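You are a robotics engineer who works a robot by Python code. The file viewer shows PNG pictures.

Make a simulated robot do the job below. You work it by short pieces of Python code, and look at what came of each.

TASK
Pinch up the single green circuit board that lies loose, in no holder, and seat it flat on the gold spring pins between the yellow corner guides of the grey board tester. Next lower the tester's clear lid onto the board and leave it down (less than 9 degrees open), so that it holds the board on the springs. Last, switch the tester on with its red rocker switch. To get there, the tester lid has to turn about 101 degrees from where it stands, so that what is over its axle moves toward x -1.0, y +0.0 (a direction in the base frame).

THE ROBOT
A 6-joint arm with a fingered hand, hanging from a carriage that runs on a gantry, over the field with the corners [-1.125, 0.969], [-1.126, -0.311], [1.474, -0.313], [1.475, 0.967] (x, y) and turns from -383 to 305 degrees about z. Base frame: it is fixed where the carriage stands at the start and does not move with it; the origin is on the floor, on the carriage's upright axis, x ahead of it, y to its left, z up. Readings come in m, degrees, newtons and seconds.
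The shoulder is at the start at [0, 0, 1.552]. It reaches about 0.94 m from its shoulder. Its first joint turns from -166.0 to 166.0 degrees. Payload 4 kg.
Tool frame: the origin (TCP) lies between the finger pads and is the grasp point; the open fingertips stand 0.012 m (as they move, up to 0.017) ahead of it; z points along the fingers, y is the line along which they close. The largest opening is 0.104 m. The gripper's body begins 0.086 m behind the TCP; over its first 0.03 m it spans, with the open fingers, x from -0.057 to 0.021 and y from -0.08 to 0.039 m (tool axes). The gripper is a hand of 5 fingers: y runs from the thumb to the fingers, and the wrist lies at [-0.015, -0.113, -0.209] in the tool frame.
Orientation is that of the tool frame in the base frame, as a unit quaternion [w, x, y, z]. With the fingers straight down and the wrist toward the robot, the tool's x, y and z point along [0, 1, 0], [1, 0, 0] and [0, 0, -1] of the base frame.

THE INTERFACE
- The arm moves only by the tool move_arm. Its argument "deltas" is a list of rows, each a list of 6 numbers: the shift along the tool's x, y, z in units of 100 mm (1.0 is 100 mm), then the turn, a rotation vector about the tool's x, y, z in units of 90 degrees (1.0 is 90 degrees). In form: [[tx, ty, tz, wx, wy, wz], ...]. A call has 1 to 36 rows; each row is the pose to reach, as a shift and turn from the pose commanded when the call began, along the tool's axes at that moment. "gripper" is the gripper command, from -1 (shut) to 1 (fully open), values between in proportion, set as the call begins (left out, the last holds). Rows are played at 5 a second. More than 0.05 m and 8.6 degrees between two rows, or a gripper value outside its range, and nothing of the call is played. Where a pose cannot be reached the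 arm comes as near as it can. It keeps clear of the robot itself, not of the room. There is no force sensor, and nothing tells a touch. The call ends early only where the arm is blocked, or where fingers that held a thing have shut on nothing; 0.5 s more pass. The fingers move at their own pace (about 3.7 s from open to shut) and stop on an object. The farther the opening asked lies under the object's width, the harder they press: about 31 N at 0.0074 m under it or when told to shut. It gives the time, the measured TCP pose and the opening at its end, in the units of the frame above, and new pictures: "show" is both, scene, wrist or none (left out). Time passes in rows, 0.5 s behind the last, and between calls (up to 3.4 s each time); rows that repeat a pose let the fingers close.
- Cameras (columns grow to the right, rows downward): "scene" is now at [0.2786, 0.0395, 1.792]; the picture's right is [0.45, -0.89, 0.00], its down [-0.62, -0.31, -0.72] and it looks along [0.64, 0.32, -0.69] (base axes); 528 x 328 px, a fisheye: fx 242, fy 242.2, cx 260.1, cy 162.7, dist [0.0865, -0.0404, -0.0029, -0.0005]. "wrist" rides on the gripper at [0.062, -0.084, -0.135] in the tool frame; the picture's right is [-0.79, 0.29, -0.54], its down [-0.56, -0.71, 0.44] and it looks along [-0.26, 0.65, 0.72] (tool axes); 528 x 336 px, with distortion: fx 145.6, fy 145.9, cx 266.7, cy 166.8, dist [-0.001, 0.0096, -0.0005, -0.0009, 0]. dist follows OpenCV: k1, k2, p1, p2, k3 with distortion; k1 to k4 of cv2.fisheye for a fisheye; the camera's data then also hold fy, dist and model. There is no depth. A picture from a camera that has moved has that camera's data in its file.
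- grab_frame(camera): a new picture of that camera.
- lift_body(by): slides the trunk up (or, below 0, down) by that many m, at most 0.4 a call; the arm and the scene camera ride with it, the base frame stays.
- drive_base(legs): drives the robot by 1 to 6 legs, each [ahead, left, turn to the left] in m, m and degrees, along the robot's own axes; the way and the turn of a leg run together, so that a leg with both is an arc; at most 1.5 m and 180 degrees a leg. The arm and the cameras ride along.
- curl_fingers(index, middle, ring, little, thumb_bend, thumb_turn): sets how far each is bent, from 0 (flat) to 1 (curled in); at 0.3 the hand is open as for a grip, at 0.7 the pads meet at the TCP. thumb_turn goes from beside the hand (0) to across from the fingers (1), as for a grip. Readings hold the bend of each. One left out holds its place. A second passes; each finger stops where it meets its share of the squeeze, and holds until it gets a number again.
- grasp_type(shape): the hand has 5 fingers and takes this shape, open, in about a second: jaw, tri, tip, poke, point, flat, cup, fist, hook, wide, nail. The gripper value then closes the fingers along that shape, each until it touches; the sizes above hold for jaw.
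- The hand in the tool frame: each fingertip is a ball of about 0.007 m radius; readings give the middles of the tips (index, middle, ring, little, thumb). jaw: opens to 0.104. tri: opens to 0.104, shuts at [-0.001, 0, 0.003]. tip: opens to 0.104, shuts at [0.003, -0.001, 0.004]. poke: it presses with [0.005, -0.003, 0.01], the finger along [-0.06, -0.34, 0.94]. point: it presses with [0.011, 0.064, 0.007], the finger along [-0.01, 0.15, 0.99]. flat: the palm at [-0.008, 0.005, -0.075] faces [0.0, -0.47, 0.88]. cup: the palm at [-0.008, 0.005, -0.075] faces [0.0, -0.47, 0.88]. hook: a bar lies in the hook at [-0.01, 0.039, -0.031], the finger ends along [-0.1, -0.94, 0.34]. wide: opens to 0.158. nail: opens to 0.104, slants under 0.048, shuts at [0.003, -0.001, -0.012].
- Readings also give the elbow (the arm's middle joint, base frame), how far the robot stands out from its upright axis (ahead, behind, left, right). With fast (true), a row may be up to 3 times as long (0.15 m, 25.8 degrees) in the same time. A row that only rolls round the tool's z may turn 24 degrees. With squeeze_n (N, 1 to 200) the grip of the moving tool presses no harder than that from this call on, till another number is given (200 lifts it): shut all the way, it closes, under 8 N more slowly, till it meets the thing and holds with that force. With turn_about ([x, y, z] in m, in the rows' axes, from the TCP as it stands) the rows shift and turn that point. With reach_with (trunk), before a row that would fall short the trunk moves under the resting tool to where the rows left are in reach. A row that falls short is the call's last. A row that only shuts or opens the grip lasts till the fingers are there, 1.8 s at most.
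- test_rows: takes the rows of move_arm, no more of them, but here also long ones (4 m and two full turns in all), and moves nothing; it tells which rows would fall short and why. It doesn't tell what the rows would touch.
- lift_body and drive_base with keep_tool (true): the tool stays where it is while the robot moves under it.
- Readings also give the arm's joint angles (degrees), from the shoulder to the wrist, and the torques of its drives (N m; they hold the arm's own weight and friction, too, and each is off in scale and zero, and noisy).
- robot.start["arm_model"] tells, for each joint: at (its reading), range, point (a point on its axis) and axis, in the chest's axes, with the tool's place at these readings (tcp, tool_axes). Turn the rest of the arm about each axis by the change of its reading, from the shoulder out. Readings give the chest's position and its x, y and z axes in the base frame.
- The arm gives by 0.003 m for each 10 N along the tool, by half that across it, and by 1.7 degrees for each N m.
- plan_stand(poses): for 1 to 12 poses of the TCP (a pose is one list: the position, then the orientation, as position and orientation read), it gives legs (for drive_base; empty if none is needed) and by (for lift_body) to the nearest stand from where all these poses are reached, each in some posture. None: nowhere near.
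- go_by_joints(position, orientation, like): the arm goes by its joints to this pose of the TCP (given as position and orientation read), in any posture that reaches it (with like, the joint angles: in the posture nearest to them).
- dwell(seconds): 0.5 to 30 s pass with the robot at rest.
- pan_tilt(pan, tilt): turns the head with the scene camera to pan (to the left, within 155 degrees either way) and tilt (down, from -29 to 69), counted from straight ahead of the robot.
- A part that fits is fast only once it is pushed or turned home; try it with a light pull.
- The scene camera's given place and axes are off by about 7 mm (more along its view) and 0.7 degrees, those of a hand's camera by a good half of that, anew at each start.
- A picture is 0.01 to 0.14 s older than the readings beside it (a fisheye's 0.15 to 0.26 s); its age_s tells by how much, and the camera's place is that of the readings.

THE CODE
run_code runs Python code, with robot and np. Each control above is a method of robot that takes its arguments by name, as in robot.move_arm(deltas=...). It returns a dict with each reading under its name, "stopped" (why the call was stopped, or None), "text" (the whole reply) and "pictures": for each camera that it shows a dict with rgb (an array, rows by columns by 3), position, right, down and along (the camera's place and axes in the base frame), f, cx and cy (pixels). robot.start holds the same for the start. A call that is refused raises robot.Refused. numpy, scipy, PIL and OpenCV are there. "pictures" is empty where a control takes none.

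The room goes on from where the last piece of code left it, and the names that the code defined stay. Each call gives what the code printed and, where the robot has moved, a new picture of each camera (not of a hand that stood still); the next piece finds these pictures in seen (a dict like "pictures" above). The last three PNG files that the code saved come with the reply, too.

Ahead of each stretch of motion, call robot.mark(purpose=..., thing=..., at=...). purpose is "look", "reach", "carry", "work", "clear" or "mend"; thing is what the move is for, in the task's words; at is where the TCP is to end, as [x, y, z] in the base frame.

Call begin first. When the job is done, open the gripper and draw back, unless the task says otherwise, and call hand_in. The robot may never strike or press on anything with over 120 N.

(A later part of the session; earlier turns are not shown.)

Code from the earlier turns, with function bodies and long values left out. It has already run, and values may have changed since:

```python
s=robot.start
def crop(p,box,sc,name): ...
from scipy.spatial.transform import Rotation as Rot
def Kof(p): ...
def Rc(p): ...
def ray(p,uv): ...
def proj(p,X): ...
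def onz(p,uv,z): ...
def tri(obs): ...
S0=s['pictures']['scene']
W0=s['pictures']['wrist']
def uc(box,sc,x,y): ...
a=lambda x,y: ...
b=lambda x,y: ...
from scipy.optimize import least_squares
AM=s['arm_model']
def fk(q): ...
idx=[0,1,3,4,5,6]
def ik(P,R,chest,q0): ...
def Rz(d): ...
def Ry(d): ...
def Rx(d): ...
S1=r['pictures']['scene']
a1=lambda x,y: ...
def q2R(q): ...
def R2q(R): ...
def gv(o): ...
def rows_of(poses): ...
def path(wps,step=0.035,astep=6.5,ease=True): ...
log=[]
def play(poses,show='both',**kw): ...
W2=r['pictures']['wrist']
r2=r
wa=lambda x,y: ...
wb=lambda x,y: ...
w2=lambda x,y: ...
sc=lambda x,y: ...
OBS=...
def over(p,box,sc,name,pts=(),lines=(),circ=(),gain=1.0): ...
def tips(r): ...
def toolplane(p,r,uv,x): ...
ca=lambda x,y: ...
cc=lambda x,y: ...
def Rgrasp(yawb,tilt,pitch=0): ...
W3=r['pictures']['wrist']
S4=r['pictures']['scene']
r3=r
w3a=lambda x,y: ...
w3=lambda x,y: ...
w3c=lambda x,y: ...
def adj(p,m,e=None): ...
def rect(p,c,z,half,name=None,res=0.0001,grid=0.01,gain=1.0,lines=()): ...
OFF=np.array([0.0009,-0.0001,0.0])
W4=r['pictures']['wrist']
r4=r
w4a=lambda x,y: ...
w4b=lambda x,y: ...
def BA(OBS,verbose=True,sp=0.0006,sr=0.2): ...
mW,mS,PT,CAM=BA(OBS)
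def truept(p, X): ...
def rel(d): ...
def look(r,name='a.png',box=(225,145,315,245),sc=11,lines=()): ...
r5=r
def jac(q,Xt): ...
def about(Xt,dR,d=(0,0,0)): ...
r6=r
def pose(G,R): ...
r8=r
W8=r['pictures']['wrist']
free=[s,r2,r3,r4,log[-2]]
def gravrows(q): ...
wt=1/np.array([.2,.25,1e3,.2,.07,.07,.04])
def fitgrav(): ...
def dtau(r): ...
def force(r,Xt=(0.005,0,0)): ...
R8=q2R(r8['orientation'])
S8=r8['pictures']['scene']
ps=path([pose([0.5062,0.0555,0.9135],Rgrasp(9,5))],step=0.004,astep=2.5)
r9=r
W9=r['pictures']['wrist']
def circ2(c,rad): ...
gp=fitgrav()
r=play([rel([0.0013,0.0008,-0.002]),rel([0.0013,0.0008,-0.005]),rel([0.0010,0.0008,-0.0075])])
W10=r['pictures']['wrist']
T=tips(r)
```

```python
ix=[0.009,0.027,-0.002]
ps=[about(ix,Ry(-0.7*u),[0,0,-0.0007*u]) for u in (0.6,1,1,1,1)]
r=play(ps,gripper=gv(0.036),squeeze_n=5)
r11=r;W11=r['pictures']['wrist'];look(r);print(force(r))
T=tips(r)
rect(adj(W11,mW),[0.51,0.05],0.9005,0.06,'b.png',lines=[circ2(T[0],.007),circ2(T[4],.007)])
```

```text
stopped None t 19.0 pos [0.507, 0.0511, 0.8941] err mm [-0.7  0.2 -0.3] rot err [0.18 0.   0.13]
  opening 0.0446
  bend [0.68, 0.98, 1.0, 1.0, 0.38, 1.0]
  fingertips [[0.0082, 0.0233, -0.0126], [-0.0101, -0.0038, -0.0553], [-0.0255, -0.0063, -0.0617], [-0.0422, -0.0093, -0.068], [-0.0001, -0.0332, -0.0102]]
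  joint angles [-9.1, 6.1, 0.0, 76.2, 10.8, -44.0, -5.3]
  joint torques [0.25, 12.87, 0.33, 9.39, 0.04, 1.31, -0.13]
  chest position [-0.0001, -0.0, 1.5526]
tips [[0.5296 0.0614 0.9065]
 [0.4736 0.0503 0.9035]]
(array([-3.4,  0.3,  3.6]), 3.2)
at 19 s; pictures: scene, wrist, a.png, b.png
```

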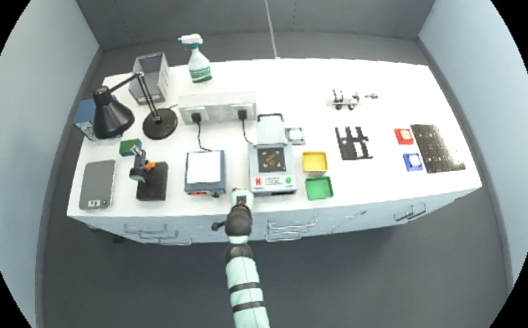

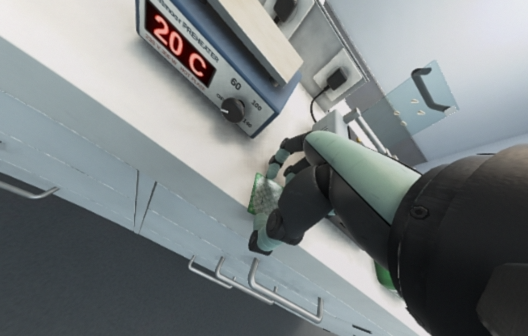

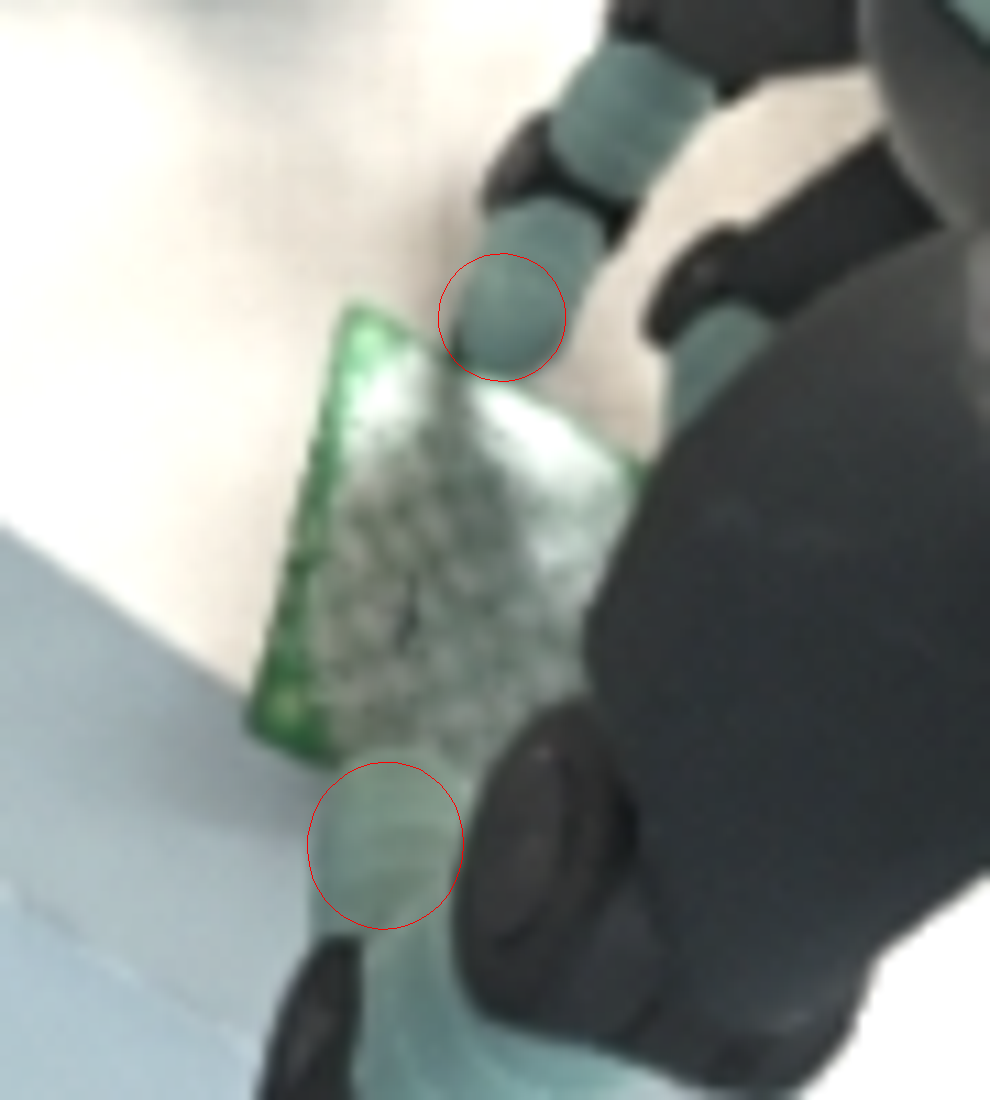

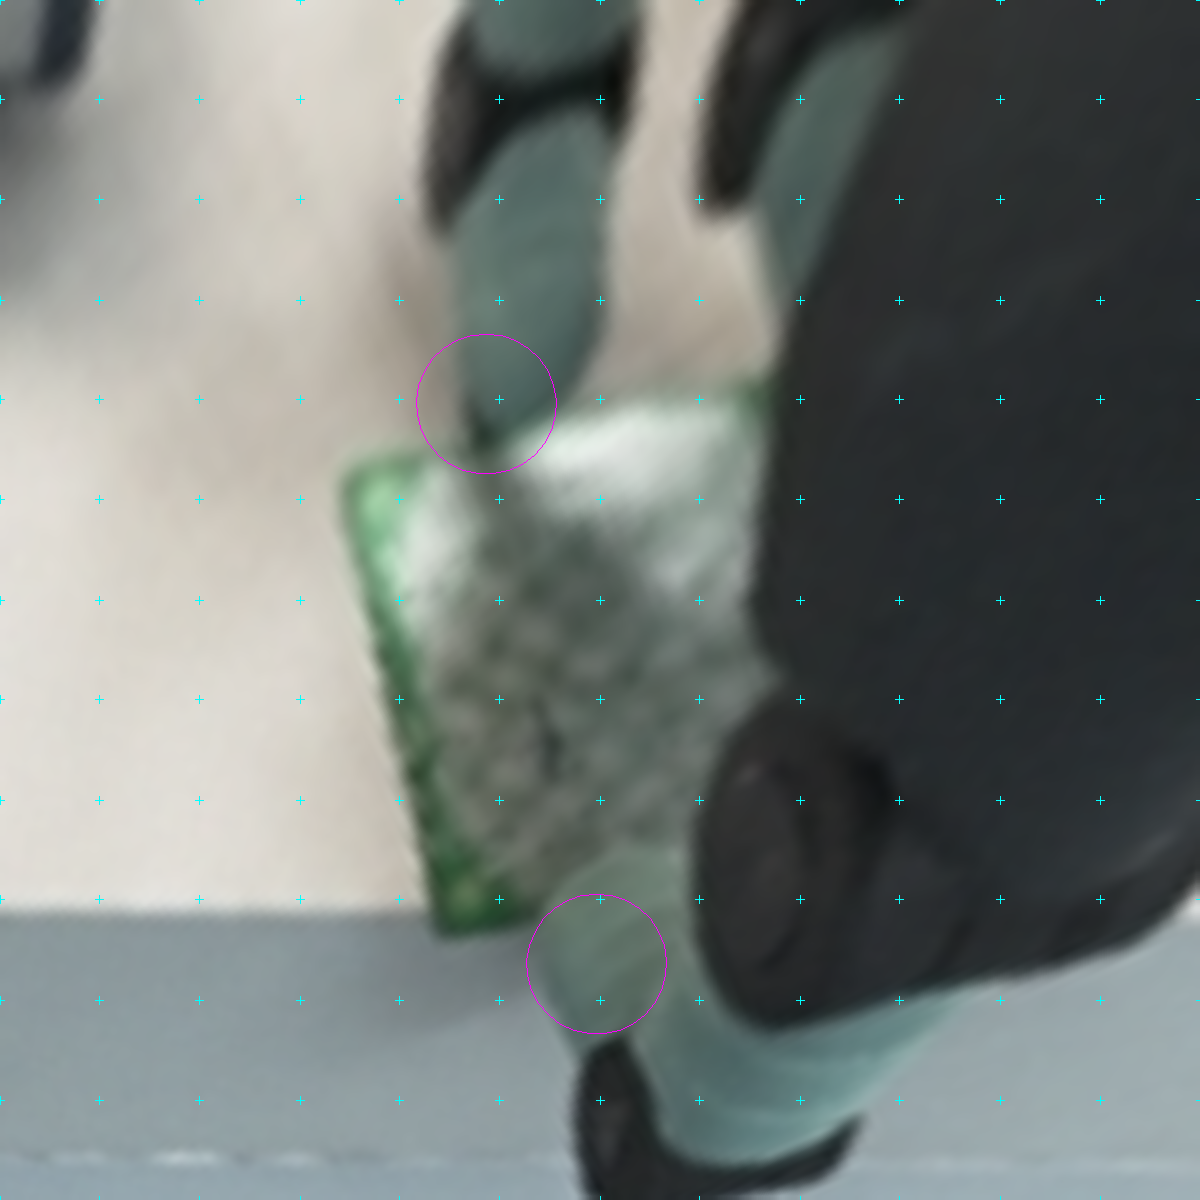

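```python
robot.mark(purpose="carry",thing="green circuit board",at=[0.656,-0.07,0.965])
ix=[0.008,0.019,-0.005]
ps=[about(ix,Ry(p_),[0,0,z_]) for p_,z_ in ((1,0.0005),(1.5,0.003),(1.5,0.007),(1.5,0.013),(1.5,0.020))]
r=play(ps)
r12=r;W12=r['pictures']['wrist'];look(r);print(force(r))
crop(r['pictures']['scene'],(215,170,265,220),20,'c.png')
```

```text
stopped None t 20.3 pos [0.5078, 0.0504, 0.9143] err mm [ 0.2 -0.5 -0.6] rot err [-0.01 -0.03  0.23]
  opening 0.0399
  bend [0.66, 1.0, 1.0, 1.0, 0.4, 1.0]
  fingertips [[0.0083, 0.0262, -0.0114], [-0.0097, -0.0027, -0.0572], [-0.027, -0.0048, -0.0633], [-0.0432, -0.008, -0.0689], [0.0011, -0.0309, -0.0125]]
  joint angles [-9.5, 6.2, 0.0, 80.1, 12.4, -49.3, -7.0]
  joint torques [0.09, 13.75, 0.31, 9.61, 0.08, 0.82, -0.13]
  chest position [0.0002, -0.0001, 1.5526]
tips [[0.5336 0.0609 0.9249]
 [0.4769 0.0511 0.9268]]
(array([-0.4,  0.5,  0.6]), 2.8)
at 20 s; pictures: scene, wrist, a.png, c.png
```

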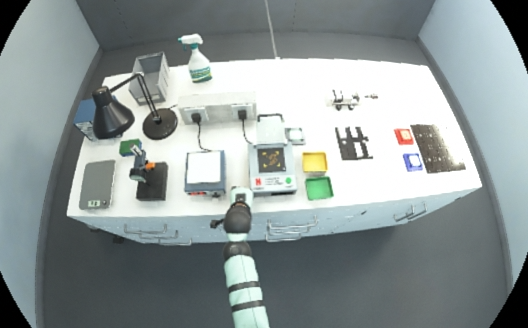

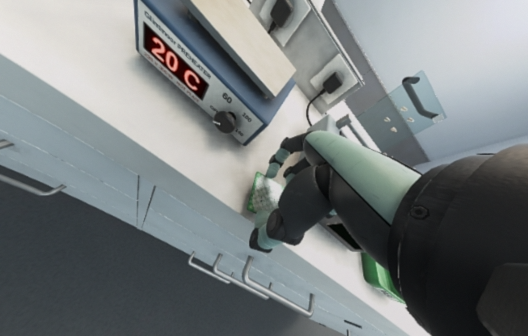

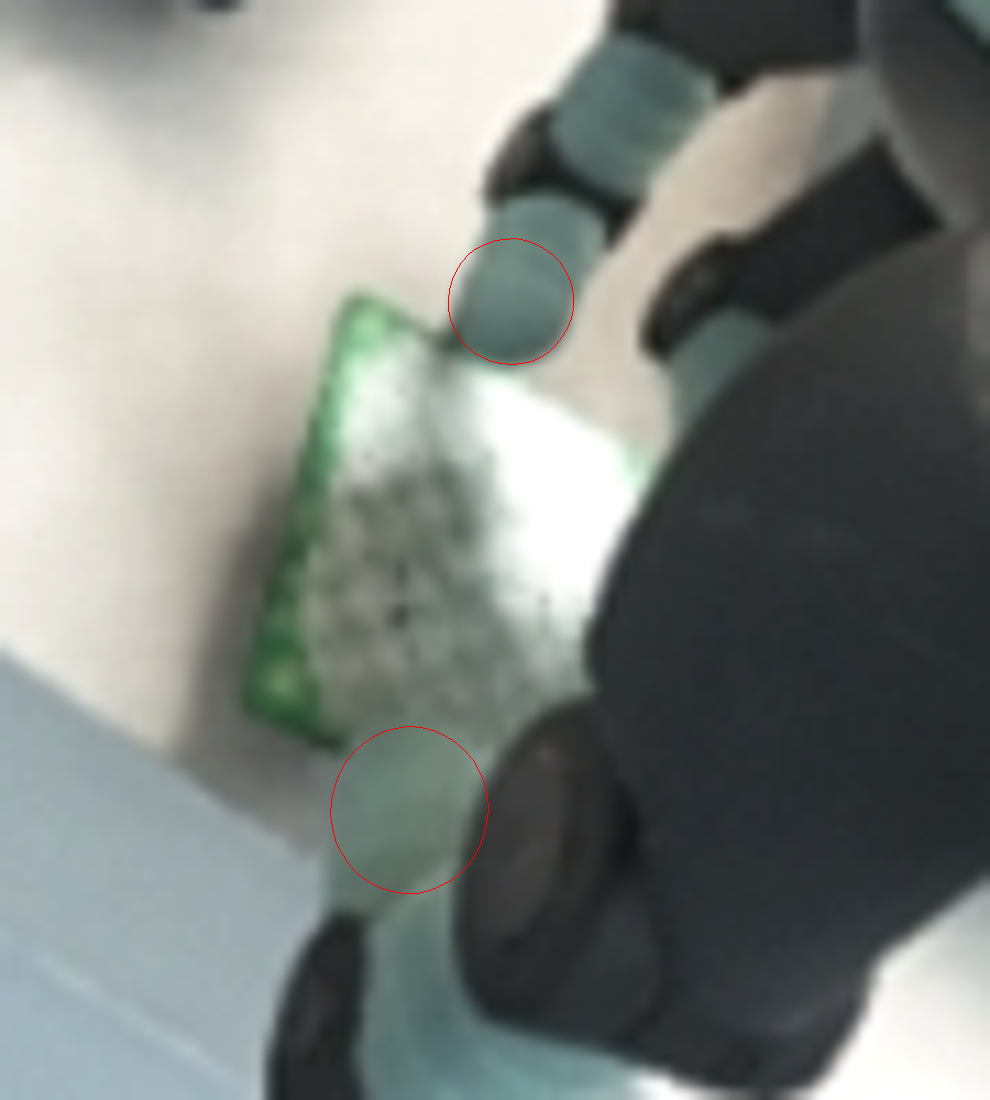

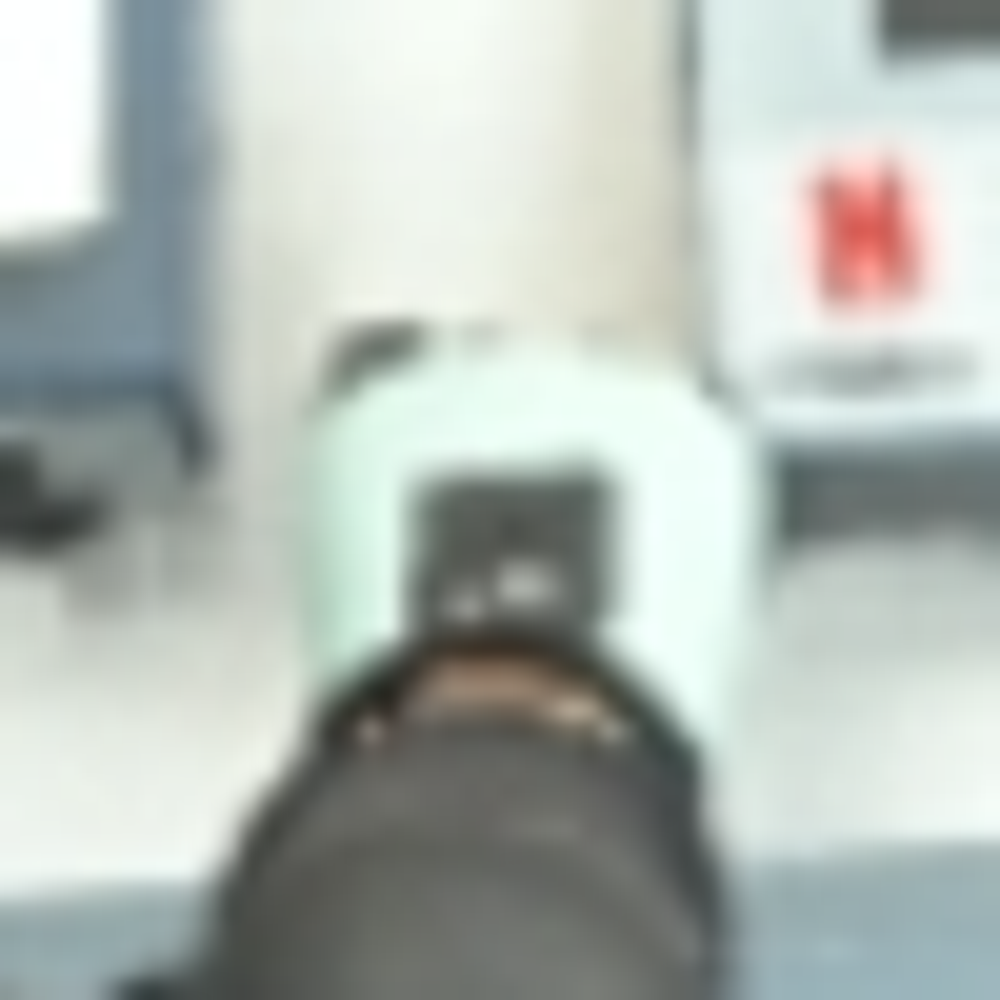

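```python
crop(W8,(320,50,470,175),8,'a.png')
crop(W12,(235,160,295,230),15,'b.png')
crop(S0,(315,220,375,285),16,'c.png')
```

```text
at 20 s; pictures: a.png, b.png, c.png
```

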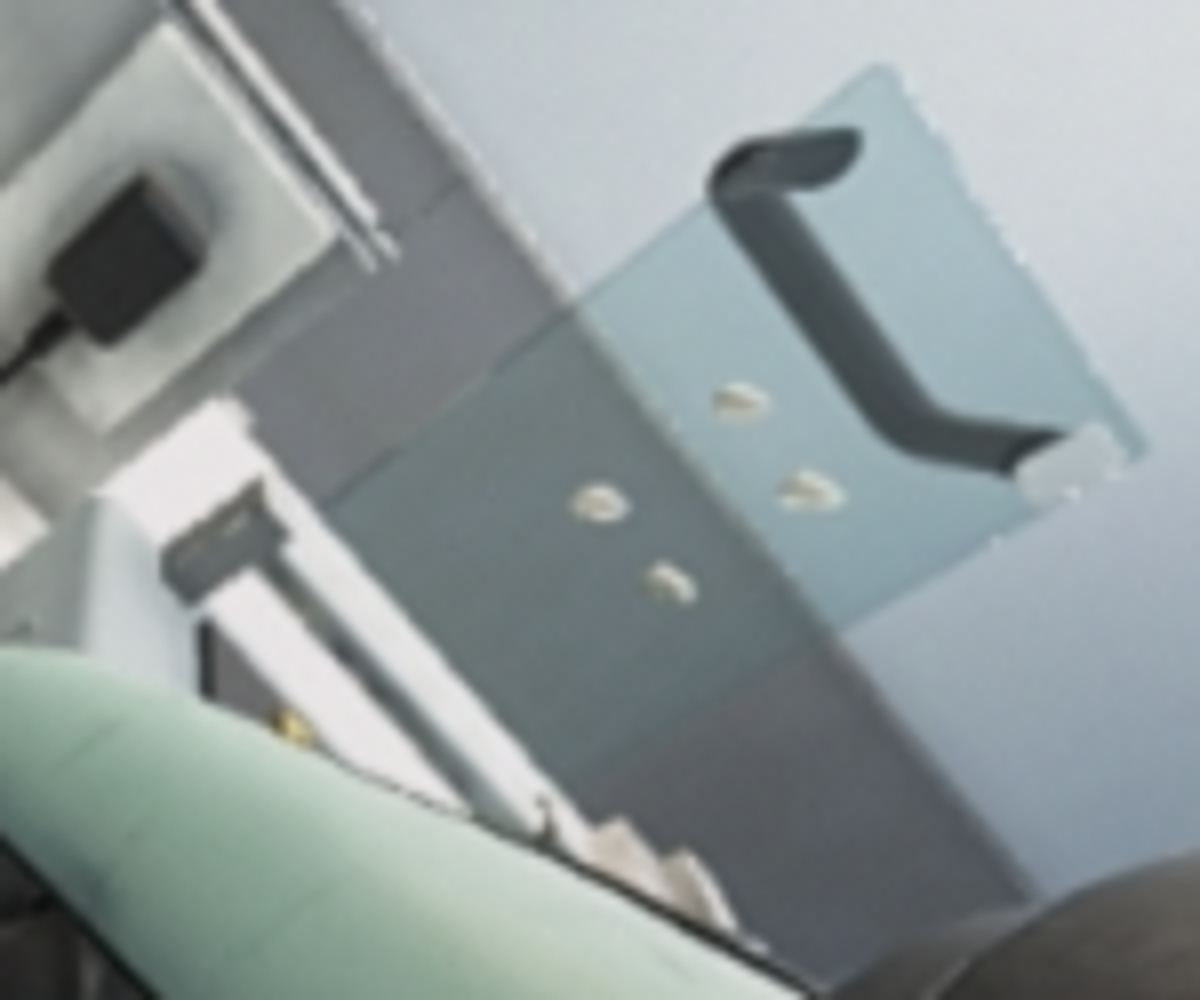

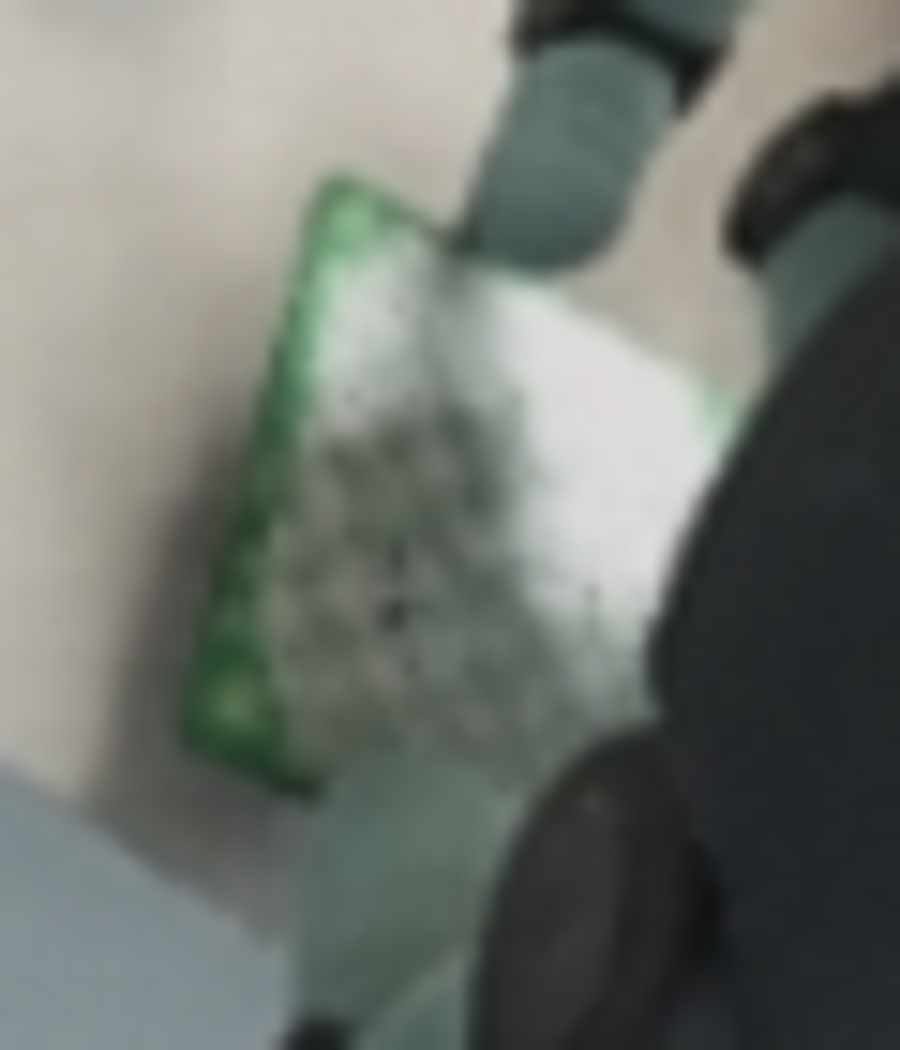

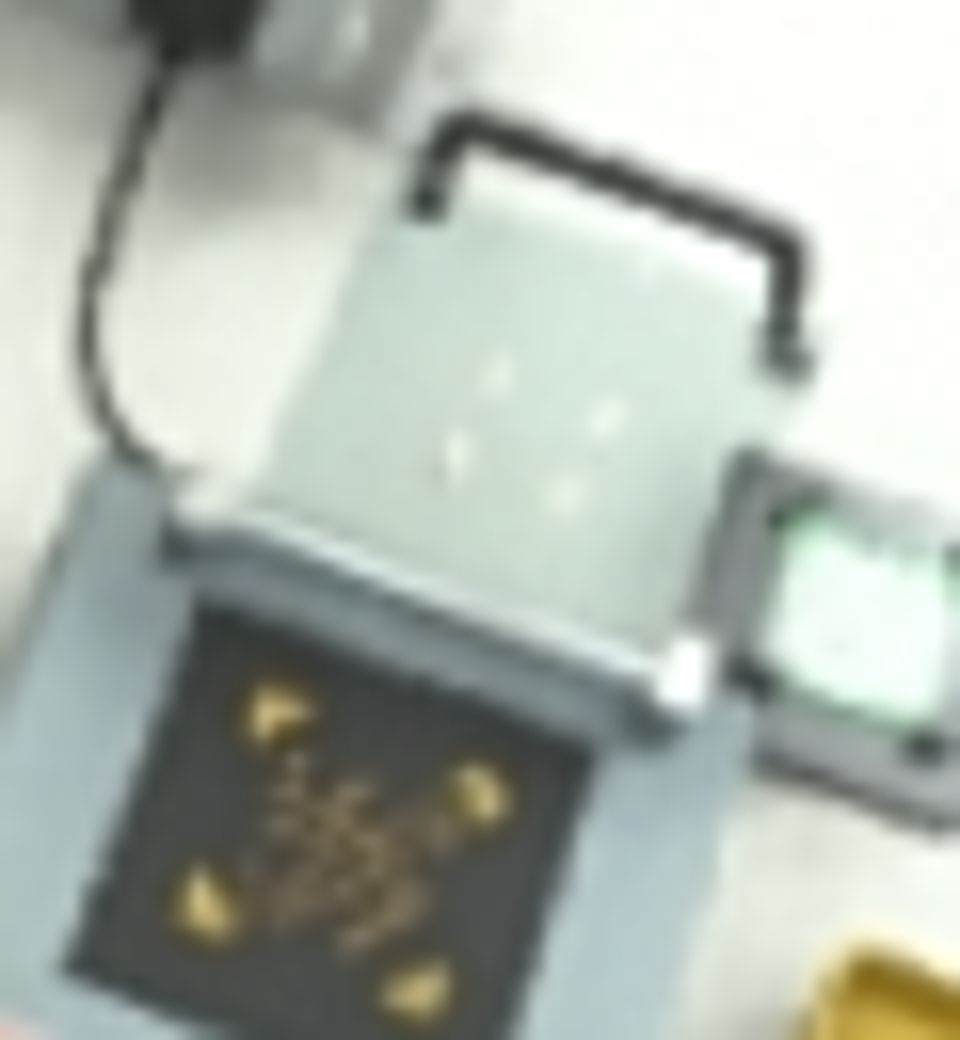

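```python
w8=lambda x,y:uc((320,50),8,x,y); s0c=lambda x,y:uc((315,220),16,x,y)
OBS['postL'].append((W8,w8(830,160)));OBS['postR'].append((W8,w8(1035,455)));OBS['lidTL'].append((W8,w8(884,62)));OBS['lidTR'].append((W8,w8(1150,452)))
OBS['sock2b'].append((W8,w8(102,438)));OBS['sock2c'].append((W8,w8(166,20)));OBS['gFL'].append((W8,w8(295,724)))
OBS['stLL']=[(W8,w8(601,504)),(W4,w4a(718,673)),(W2,w2(744,372)),(S0,s0c(457,455))]
OBS['stUL']=[(W8,w8(741,402)),(W4,w4a(826,622)),(W2,w2(783,324)),(S0,s0c(499,374))]
OBS['stUR']=[(W8,w8(812,492)),(W4,w4a(840,698)),(W2,w2(824,363)),(S0,s0c(606,415))]
OBS['stLR']=[(W8,w8(671,583)),(W4,w4a(738,740)),(W2,w2(786,410)),(S0,s0c(565,492))]
OBS['hdL']=[(W8,w8(738,180)),(W4,w4a(860,440)),(W3,w3c(388,265)),(S0,s0c(463,131)),(S1,a1(495,108))]
OBS['hdR']=[(W8,w8(912,430)),(W4,w4a(888,652)),(W3,w3c(492,692)),(S0,s0c(787,248)),(S1,a1(714,103))]
OBS['hingeL']=[(W2,wb(468,135)),(W8,w8(275,495))]
OBS['hingeR']=[(S0,s0c(683,677)),(W0,b(692,97))]
mW,mS,PT,CAM=BA(OBS)
```

```text
wrist [ 0.5216 -0.2718 -4.7115] [-0.021   0.2709 -0.217 ] scene [0.1556 0.5706 3.8457] [-0.4463  0.0416 -0.2048]
bFL [0.5548 0.0787 0.8997] [1.3 1.3 1.6] [0.3, 0.4, 0.1, 0.2]
bFR [0.5587 0.0301 0.9004] [1.3 1.3 1.6] [0.2, 0.4, 0.0, 0.1, 0.3]
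bNR [0.51   0.0259 0.8995] [1.3 1.3 1.6] [0.3, 0.3, 0.2, 0.4]
bNL [0.5065 0.0744 0.8996] [1.2 1.3 1.6] [0.1, 0.6, 0.1, 0.2]
gFL [ 0.682  -0.0471  0.9694] [1.7 1.3 1.8] [0.1, 0.3, 0.0, 0.2, 0.2]
gFR [ 0.6803 -0.0976  0.9702] [1.8 1.4 1.9] [0.2, 0.2, 0.1, 0.1]
gNR [ 0.6308 -0.0976  0.9703] [1.7 1.3 1.9] [0.5, 0.2, 0.3, 0.2]
gNL [ 0.6311 -0.0476  0.9698] [1.6 1.3 1.8] [0.0, 0.1, 0.1, 0.1]
btn [ 0.5707 -0.1258  0.967 ] [1.4 1.3 1.8] [0.1, 0.3, 0.2, 0.3]
rock [ 0.571  -0.0184  0.9698] [2.3 1.3 3.3] [0.0, 0.3, 0.3]
pNL [ 0.6087 -0.0235  0.9626] [2.4 1.3 3. ] [0.1, 0.2, 0.2]
pFL [ 0.7035 -0.0236  0.9674] [2.8 1.4 2.7] [0.0, 0.4, 0.5]
hpFR [0.698  0.1168 0.9727] [1.7 1.4 1.7] [1.4, 0.3, 0.2, 0.6]
hpNR [0.5818 0.1167 0.9712] [1.3 1.3 1.5] [0.2, 0.3, 0.3, 0.1]
hingeL [ 0.7226 -0.0145  0.9879] [2.4 1.5 1.9] [0.4, 0.4]
postL [ 0.7482 -0.0332  1.0834] [1.8 1.5 1.9] [0.4, 0.2, 0.4, 0.0, 0.5, 0.4]
postR [ 0.7465 -0.1127  1.0831] [1.9 1.6 1.9] [0.4, 0.7, 0.5, 0.4, 0.2, 0.3]
lidTL [ 0.7485 -0.0243  1.0939] [1.9 1.5 1.9] [0.1, 0.1, 0.1, 0.2]
lidTR [ 0.7423 -0.1213  1.0931] [2.2 1.8 1.9] [0.2, 0.1, 0.2]
sock1 [0.8725 0.1734 0.9369] [3.8 1.9 2.4] [0.1, 0.1]
sock2a [0.8786 0.0671 0.9337] [3.6 1.7 2.4] [0.4, 0.1, 0.4]
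sock2b [ 0.8715 -0.0131  0.9345] [3.5 1.8 2.3] [0.3, 0.3, 0.1, 0.5]
sock2c [0.8771 0.0675 1.016 ] [3.2 1.7 2.1] [0.4, 0.1, 0.2, 0.1]
stLL [ 0.7238 -0.0595  1.0307] [1.8 1.5 1.8] [0.3, 0.0, 0.5, 0.4]
stUL [ 0.7311 -0.0599  1.0557] [1.8 1.5 1.8] [0.1, 0.1, 0.3, 0.4]
stUR [ 0.7305 -0.0858  1.0558] [1.9 1.5 1.9] [0.2, 0.4, 0.4, 0.3]
stLR [ 0.7246 -0.086   1.0311] [1.8 1.5 1.9] [0.2, 0.1, 0.1, 0.1]
hdL [ 0.7742 -0.0365  1.0759] [2.  1.6 1.9] [0.3, 0.4, 0.4, 0.3, 0.6]
hdR [ 0.7752 -0.1114  1.0747] [2.  1.7 2. ] [0.3, 0.3, 0.2, 0.1, 0.4]
hingeR [ 0.7155 -0.126   0.9847] [2.3 1.9 2.3] [1.5, 0.5]
[[ 0.1  -0.3   0.07  0.04  0.02 -0.02]
 [-0.04 -0.08 -0.06 -0.13  0.1  -0.05]
 [-0.16 -0.06  0.45 -0.05 -0.02 -0.05]
 [ 0.35  0.13 -0.34 -0.09  0.03  0.08]
 [-0.02  0.05 -0.09  0.    0.01 -0.04]
 [ 0.09  0.04  0.    0.05 -0.09  0.05]
 [-0.33  0.21  0.   -0.02 -0.05  0.04]]
at 20 s; pictures: none, as the robot has not moved
```

```python
from scipy.ndimage import map_coordinates
def intool(p,r):
    q=adj(p,mW);R=q2R(r['orientation']);q['position']=R.T@(q['position']-np.array(r['position']))
    for k in('right','down','along'): q[k]=R.T@q[k]
    return q
CT=intool(W0,s)
# exact tool pose from the camera data (more digits than the quaternion)
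def toolpose(p,cam=None):
    q=cam or adj(p,mW);R=Rc(q)@Rc(CT).T;U,_,V=np.linalg.svd(R);R=U@V;return q['position']-R@CT['position'],R
hb=0.0241
sq=np.array([[hb,hb,0],[hb,-hb,0],[-hb,-hb,0],[-hb,hb,0],[hb,hb,0]])
def fitboard(cam,edges,P0,R0_,sp,sr):
    def f(x):
        R=R0_@Rot.from_rotvec(x[3:]).as_matrix();U=proj(cam,P0+x[:3]+sq@R.T);res=[]
        for e,uv in edges:
            d=U[e+1]-U[e];d/=np.linalg.norm(d);res.append((d[0]*(uv[1]-U[e][1])-d[1]*(uv[0]-U[e][0]))/0.3)
        return np.r_[res,x[:3]/sp,x[3:]/np.radians(sr)]
    so=least_squares(f,np.zeros(6),x_scale=.003);sd=np.sqrt(np.diag(np.linalg.inv(so.jac.T@so.jac)))
    print('res',np.round(so.fun,1),'sd',sd[:3]*1000,np.degrees(sd[3:]),'d',so.x[:3]*1000,np.degrees(so.x[3:]))
    return P0+so.x[:3],R0_@Rot.from_rotvec(so.x[3:]).as_matrix()
P11,R11=toolpose(W11)
Bt0=R11.T@(np.array([0.5040,0.0475,0.9005])-P11);BR0=R11.T@Rz(12)
wq=lambda x,y:uc((235,160),15,x,y)
E=[(0,wq(325,160)),(0,wq(420,217)),(0,wq(600,320)),(0,wq(735,400)),(3,wq(325,160)),(3,wq(255,425)),(3,wq(176,742)),(2,wq(176,742)),(2,wq(300,803))]
Bt,BR=fitboard(CT,E,Bt0,BR0,np.array([.004,.004,.0015]),np.array([4,3,4]))
print(Bt0,Bt);P12,R12=toolpose(W12);print('board in base',P12+R12@Bt,Rot.from_matrix(R12@BR).as_euler('xyz',degrees=True))
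CT12=dict(CT,rgb=W12['rgb']);over(CT12,(235,160,295,230),15,'b.png',lines=[Bt+sq@BR.T])
```

```text
res [-0.   0.2 -0.2 -0.1  0.1 -0.3  0.2  0.7 -0.8  0.3  0.4 -0.1 -0.1  0.  -0.1] sd [0.4702 0.8293 1.3727] [1.3394 1.0142 0.7047] d [ 1.1269  1.6747 -0.1949] [-0.3493  0.0658 -0.5868]
[-0.0027 -0.0031 -0.0045] [-0.0015 -0.0014 -0.0047]
board in base [0.5063 0.0487 0.9201] [-0.3534  1.3522 11.3888]
at 20 s; pictures: b.png
```

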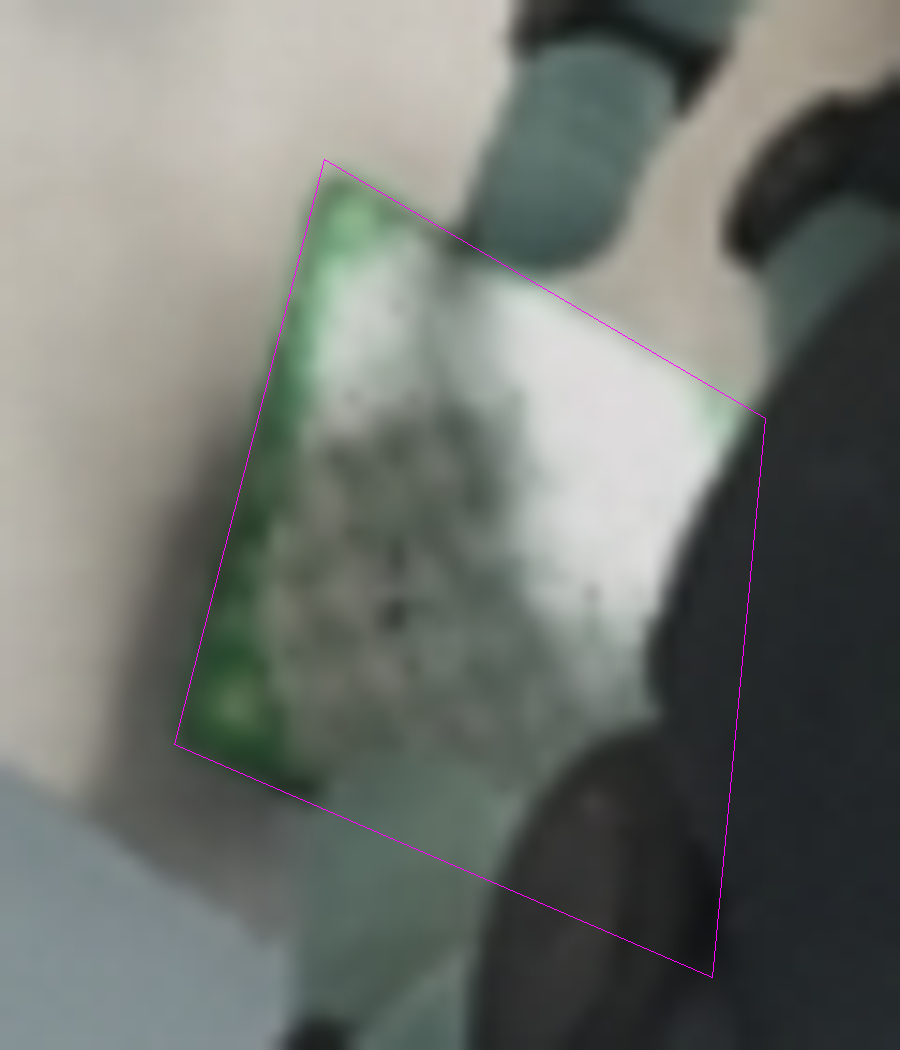

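```python
def bpose(B,yaw=0,pitch=0,roll=0,off=None):
    Rb=Rz(yaw)@Ry(pitch)@Rx(roll);R=Rb@BR.T;return (np.array(B)-R@Bt-(OFF if off is None else off),R)
OFF=np.array([0.0005,-0.0003,-0.0003])
ps=path([bpose([0.505,0.049,0.965],10,1),bpose([0.535,0.022,0.995],7,0),bpose([0.60,-0.052,0.996],2,0),bpose([0.642,-0.0725,0.986],-0.2,0)],step=0.018,astep=3)
print(len(ps),robot.test_rows(deltas=rows_of(ps))['text'])
r=play(ps)
r13=r;W13=r['pictures']['wrist'];print(force(r))
P,R=toolpose(W13)
over(adj(W13,mW),(215,110,335,240),8,'a.png',lines=[P+(Bt+sq@BR.T)@R.T],pts=[PT[k] for k in('gFL','gFR','gNR','gNL')])
crop(W13,(180,0,460,200),4,'b.png')
```

```text
17 every row is in reach
fingertips at the last pose, as now bent (base frame): [[0.671, -0.067, 0.994], [0.639, -0.077, 1.039], [0.634, -0.093, 1.048], [0.629, -0.108, 1.054], [0.613, -0.065, 0.994]]
stopped None t 24.2 pos [0.6417, -0.0721, 0.9812] err mm [-1.5 -0.8 -0.3] rot err [-0.25 -0.01  0.09]
  opening 0.0399
  bend [0.66, 1.0, 1.0, 1.0, 0.4, 1.0]
  fingertips [[0.007, 0.0242, -0.0119], [-0.0097, -0.0027, -0.0572], [-0.027, -0.0048, -0.0633], [-0.0432, -0.008, -0.0689], [0.0011, -0.0309, -0.0125]]
  joint angles [4.2, 27.6, 0.0, 60.5, 10.4, -49.8, -7.1]
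  joint torques [-0.24, 20.86, 0.26, 9.8, 0.06, 1.0, -0.14]
  chest position [0.0002, -0.0001, 1.5526]
(array([-0.7,  0.3,  0.2]), 3.2)
at 24 s; pictures: scene, wrist, a.png, b.png
```

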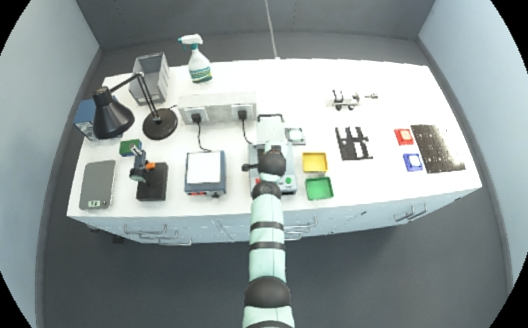

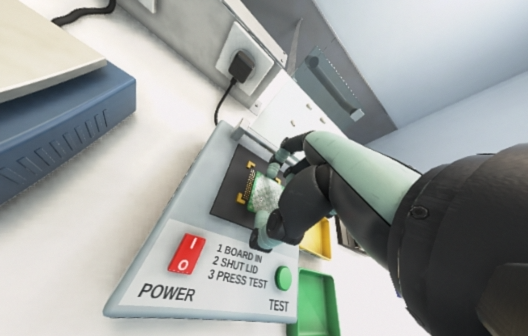

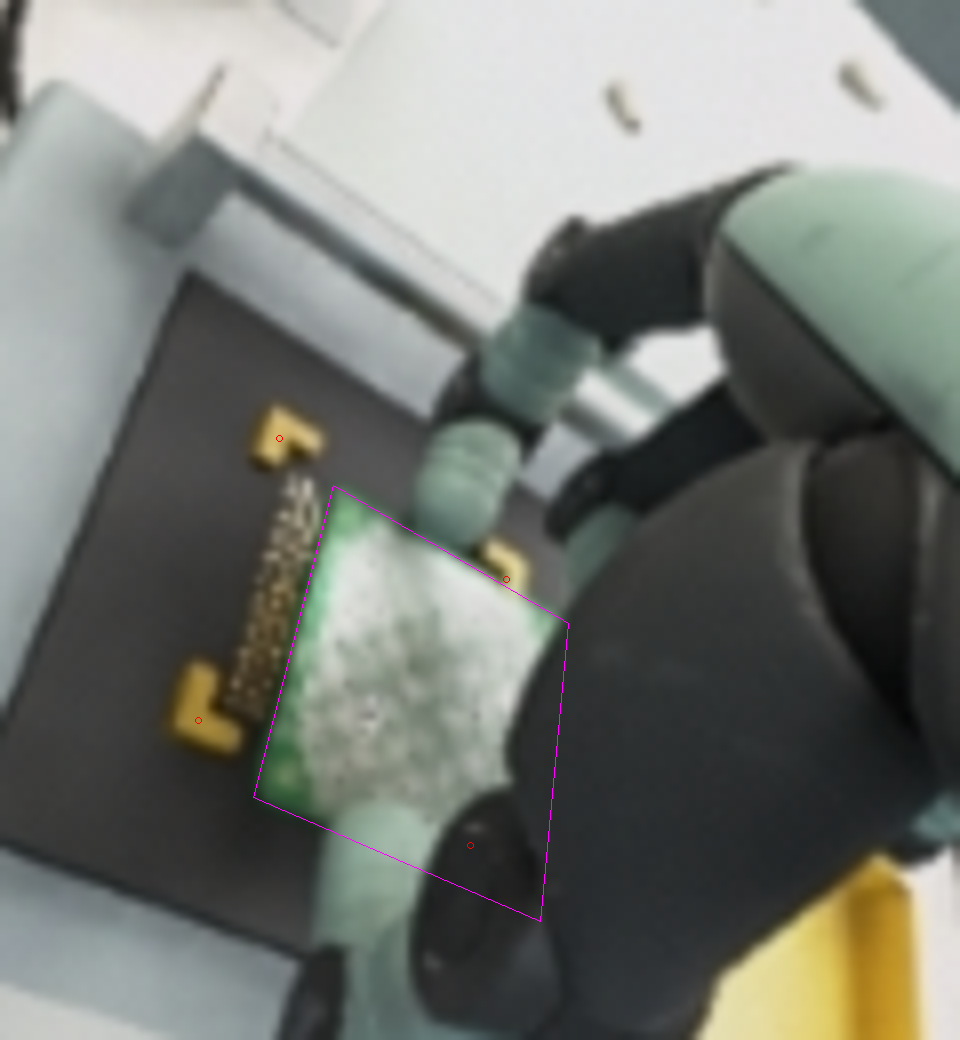

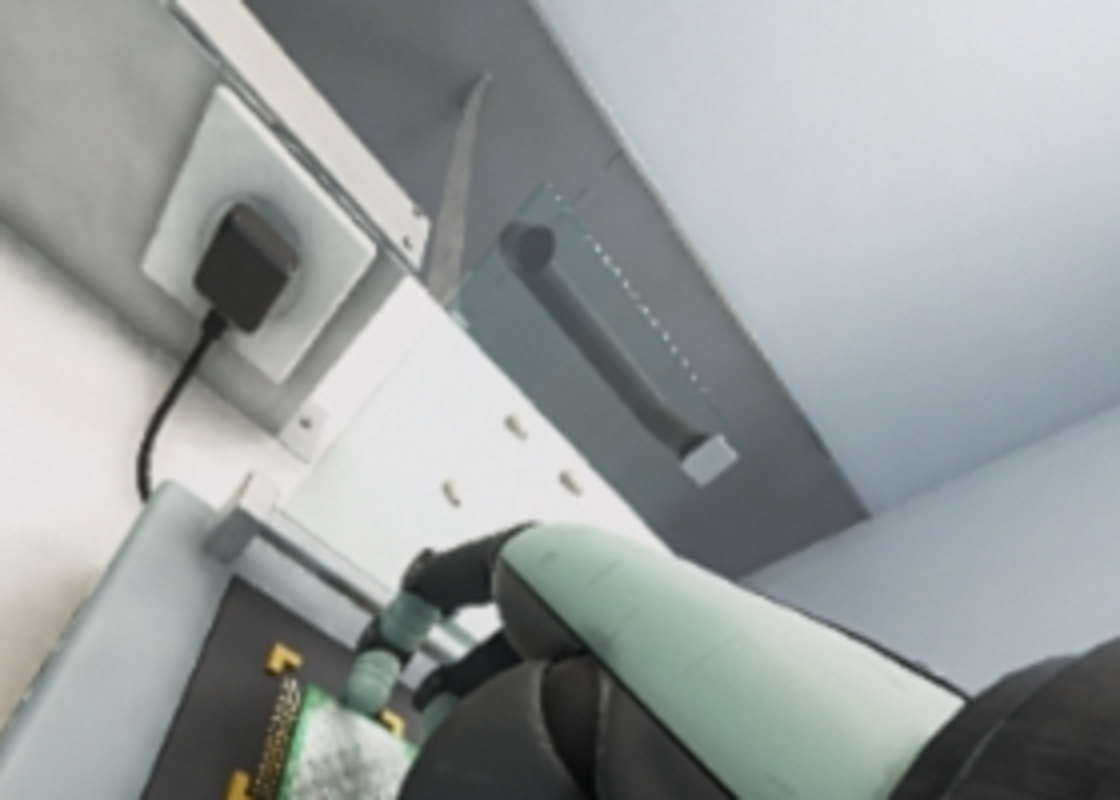

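```python
free+= [r12,r13];gp=fitgrav()
crop(W13,(230,155,290,215),18,'a.png')
rect(adj(W13,mW),[0.656,-0.0725],0.971,0.06,'b.png')
crop(W13,(150,130,310,300),6.5,'c.png')
```

```text
at 24 s; pictures: a.png, b.png, c.png
```

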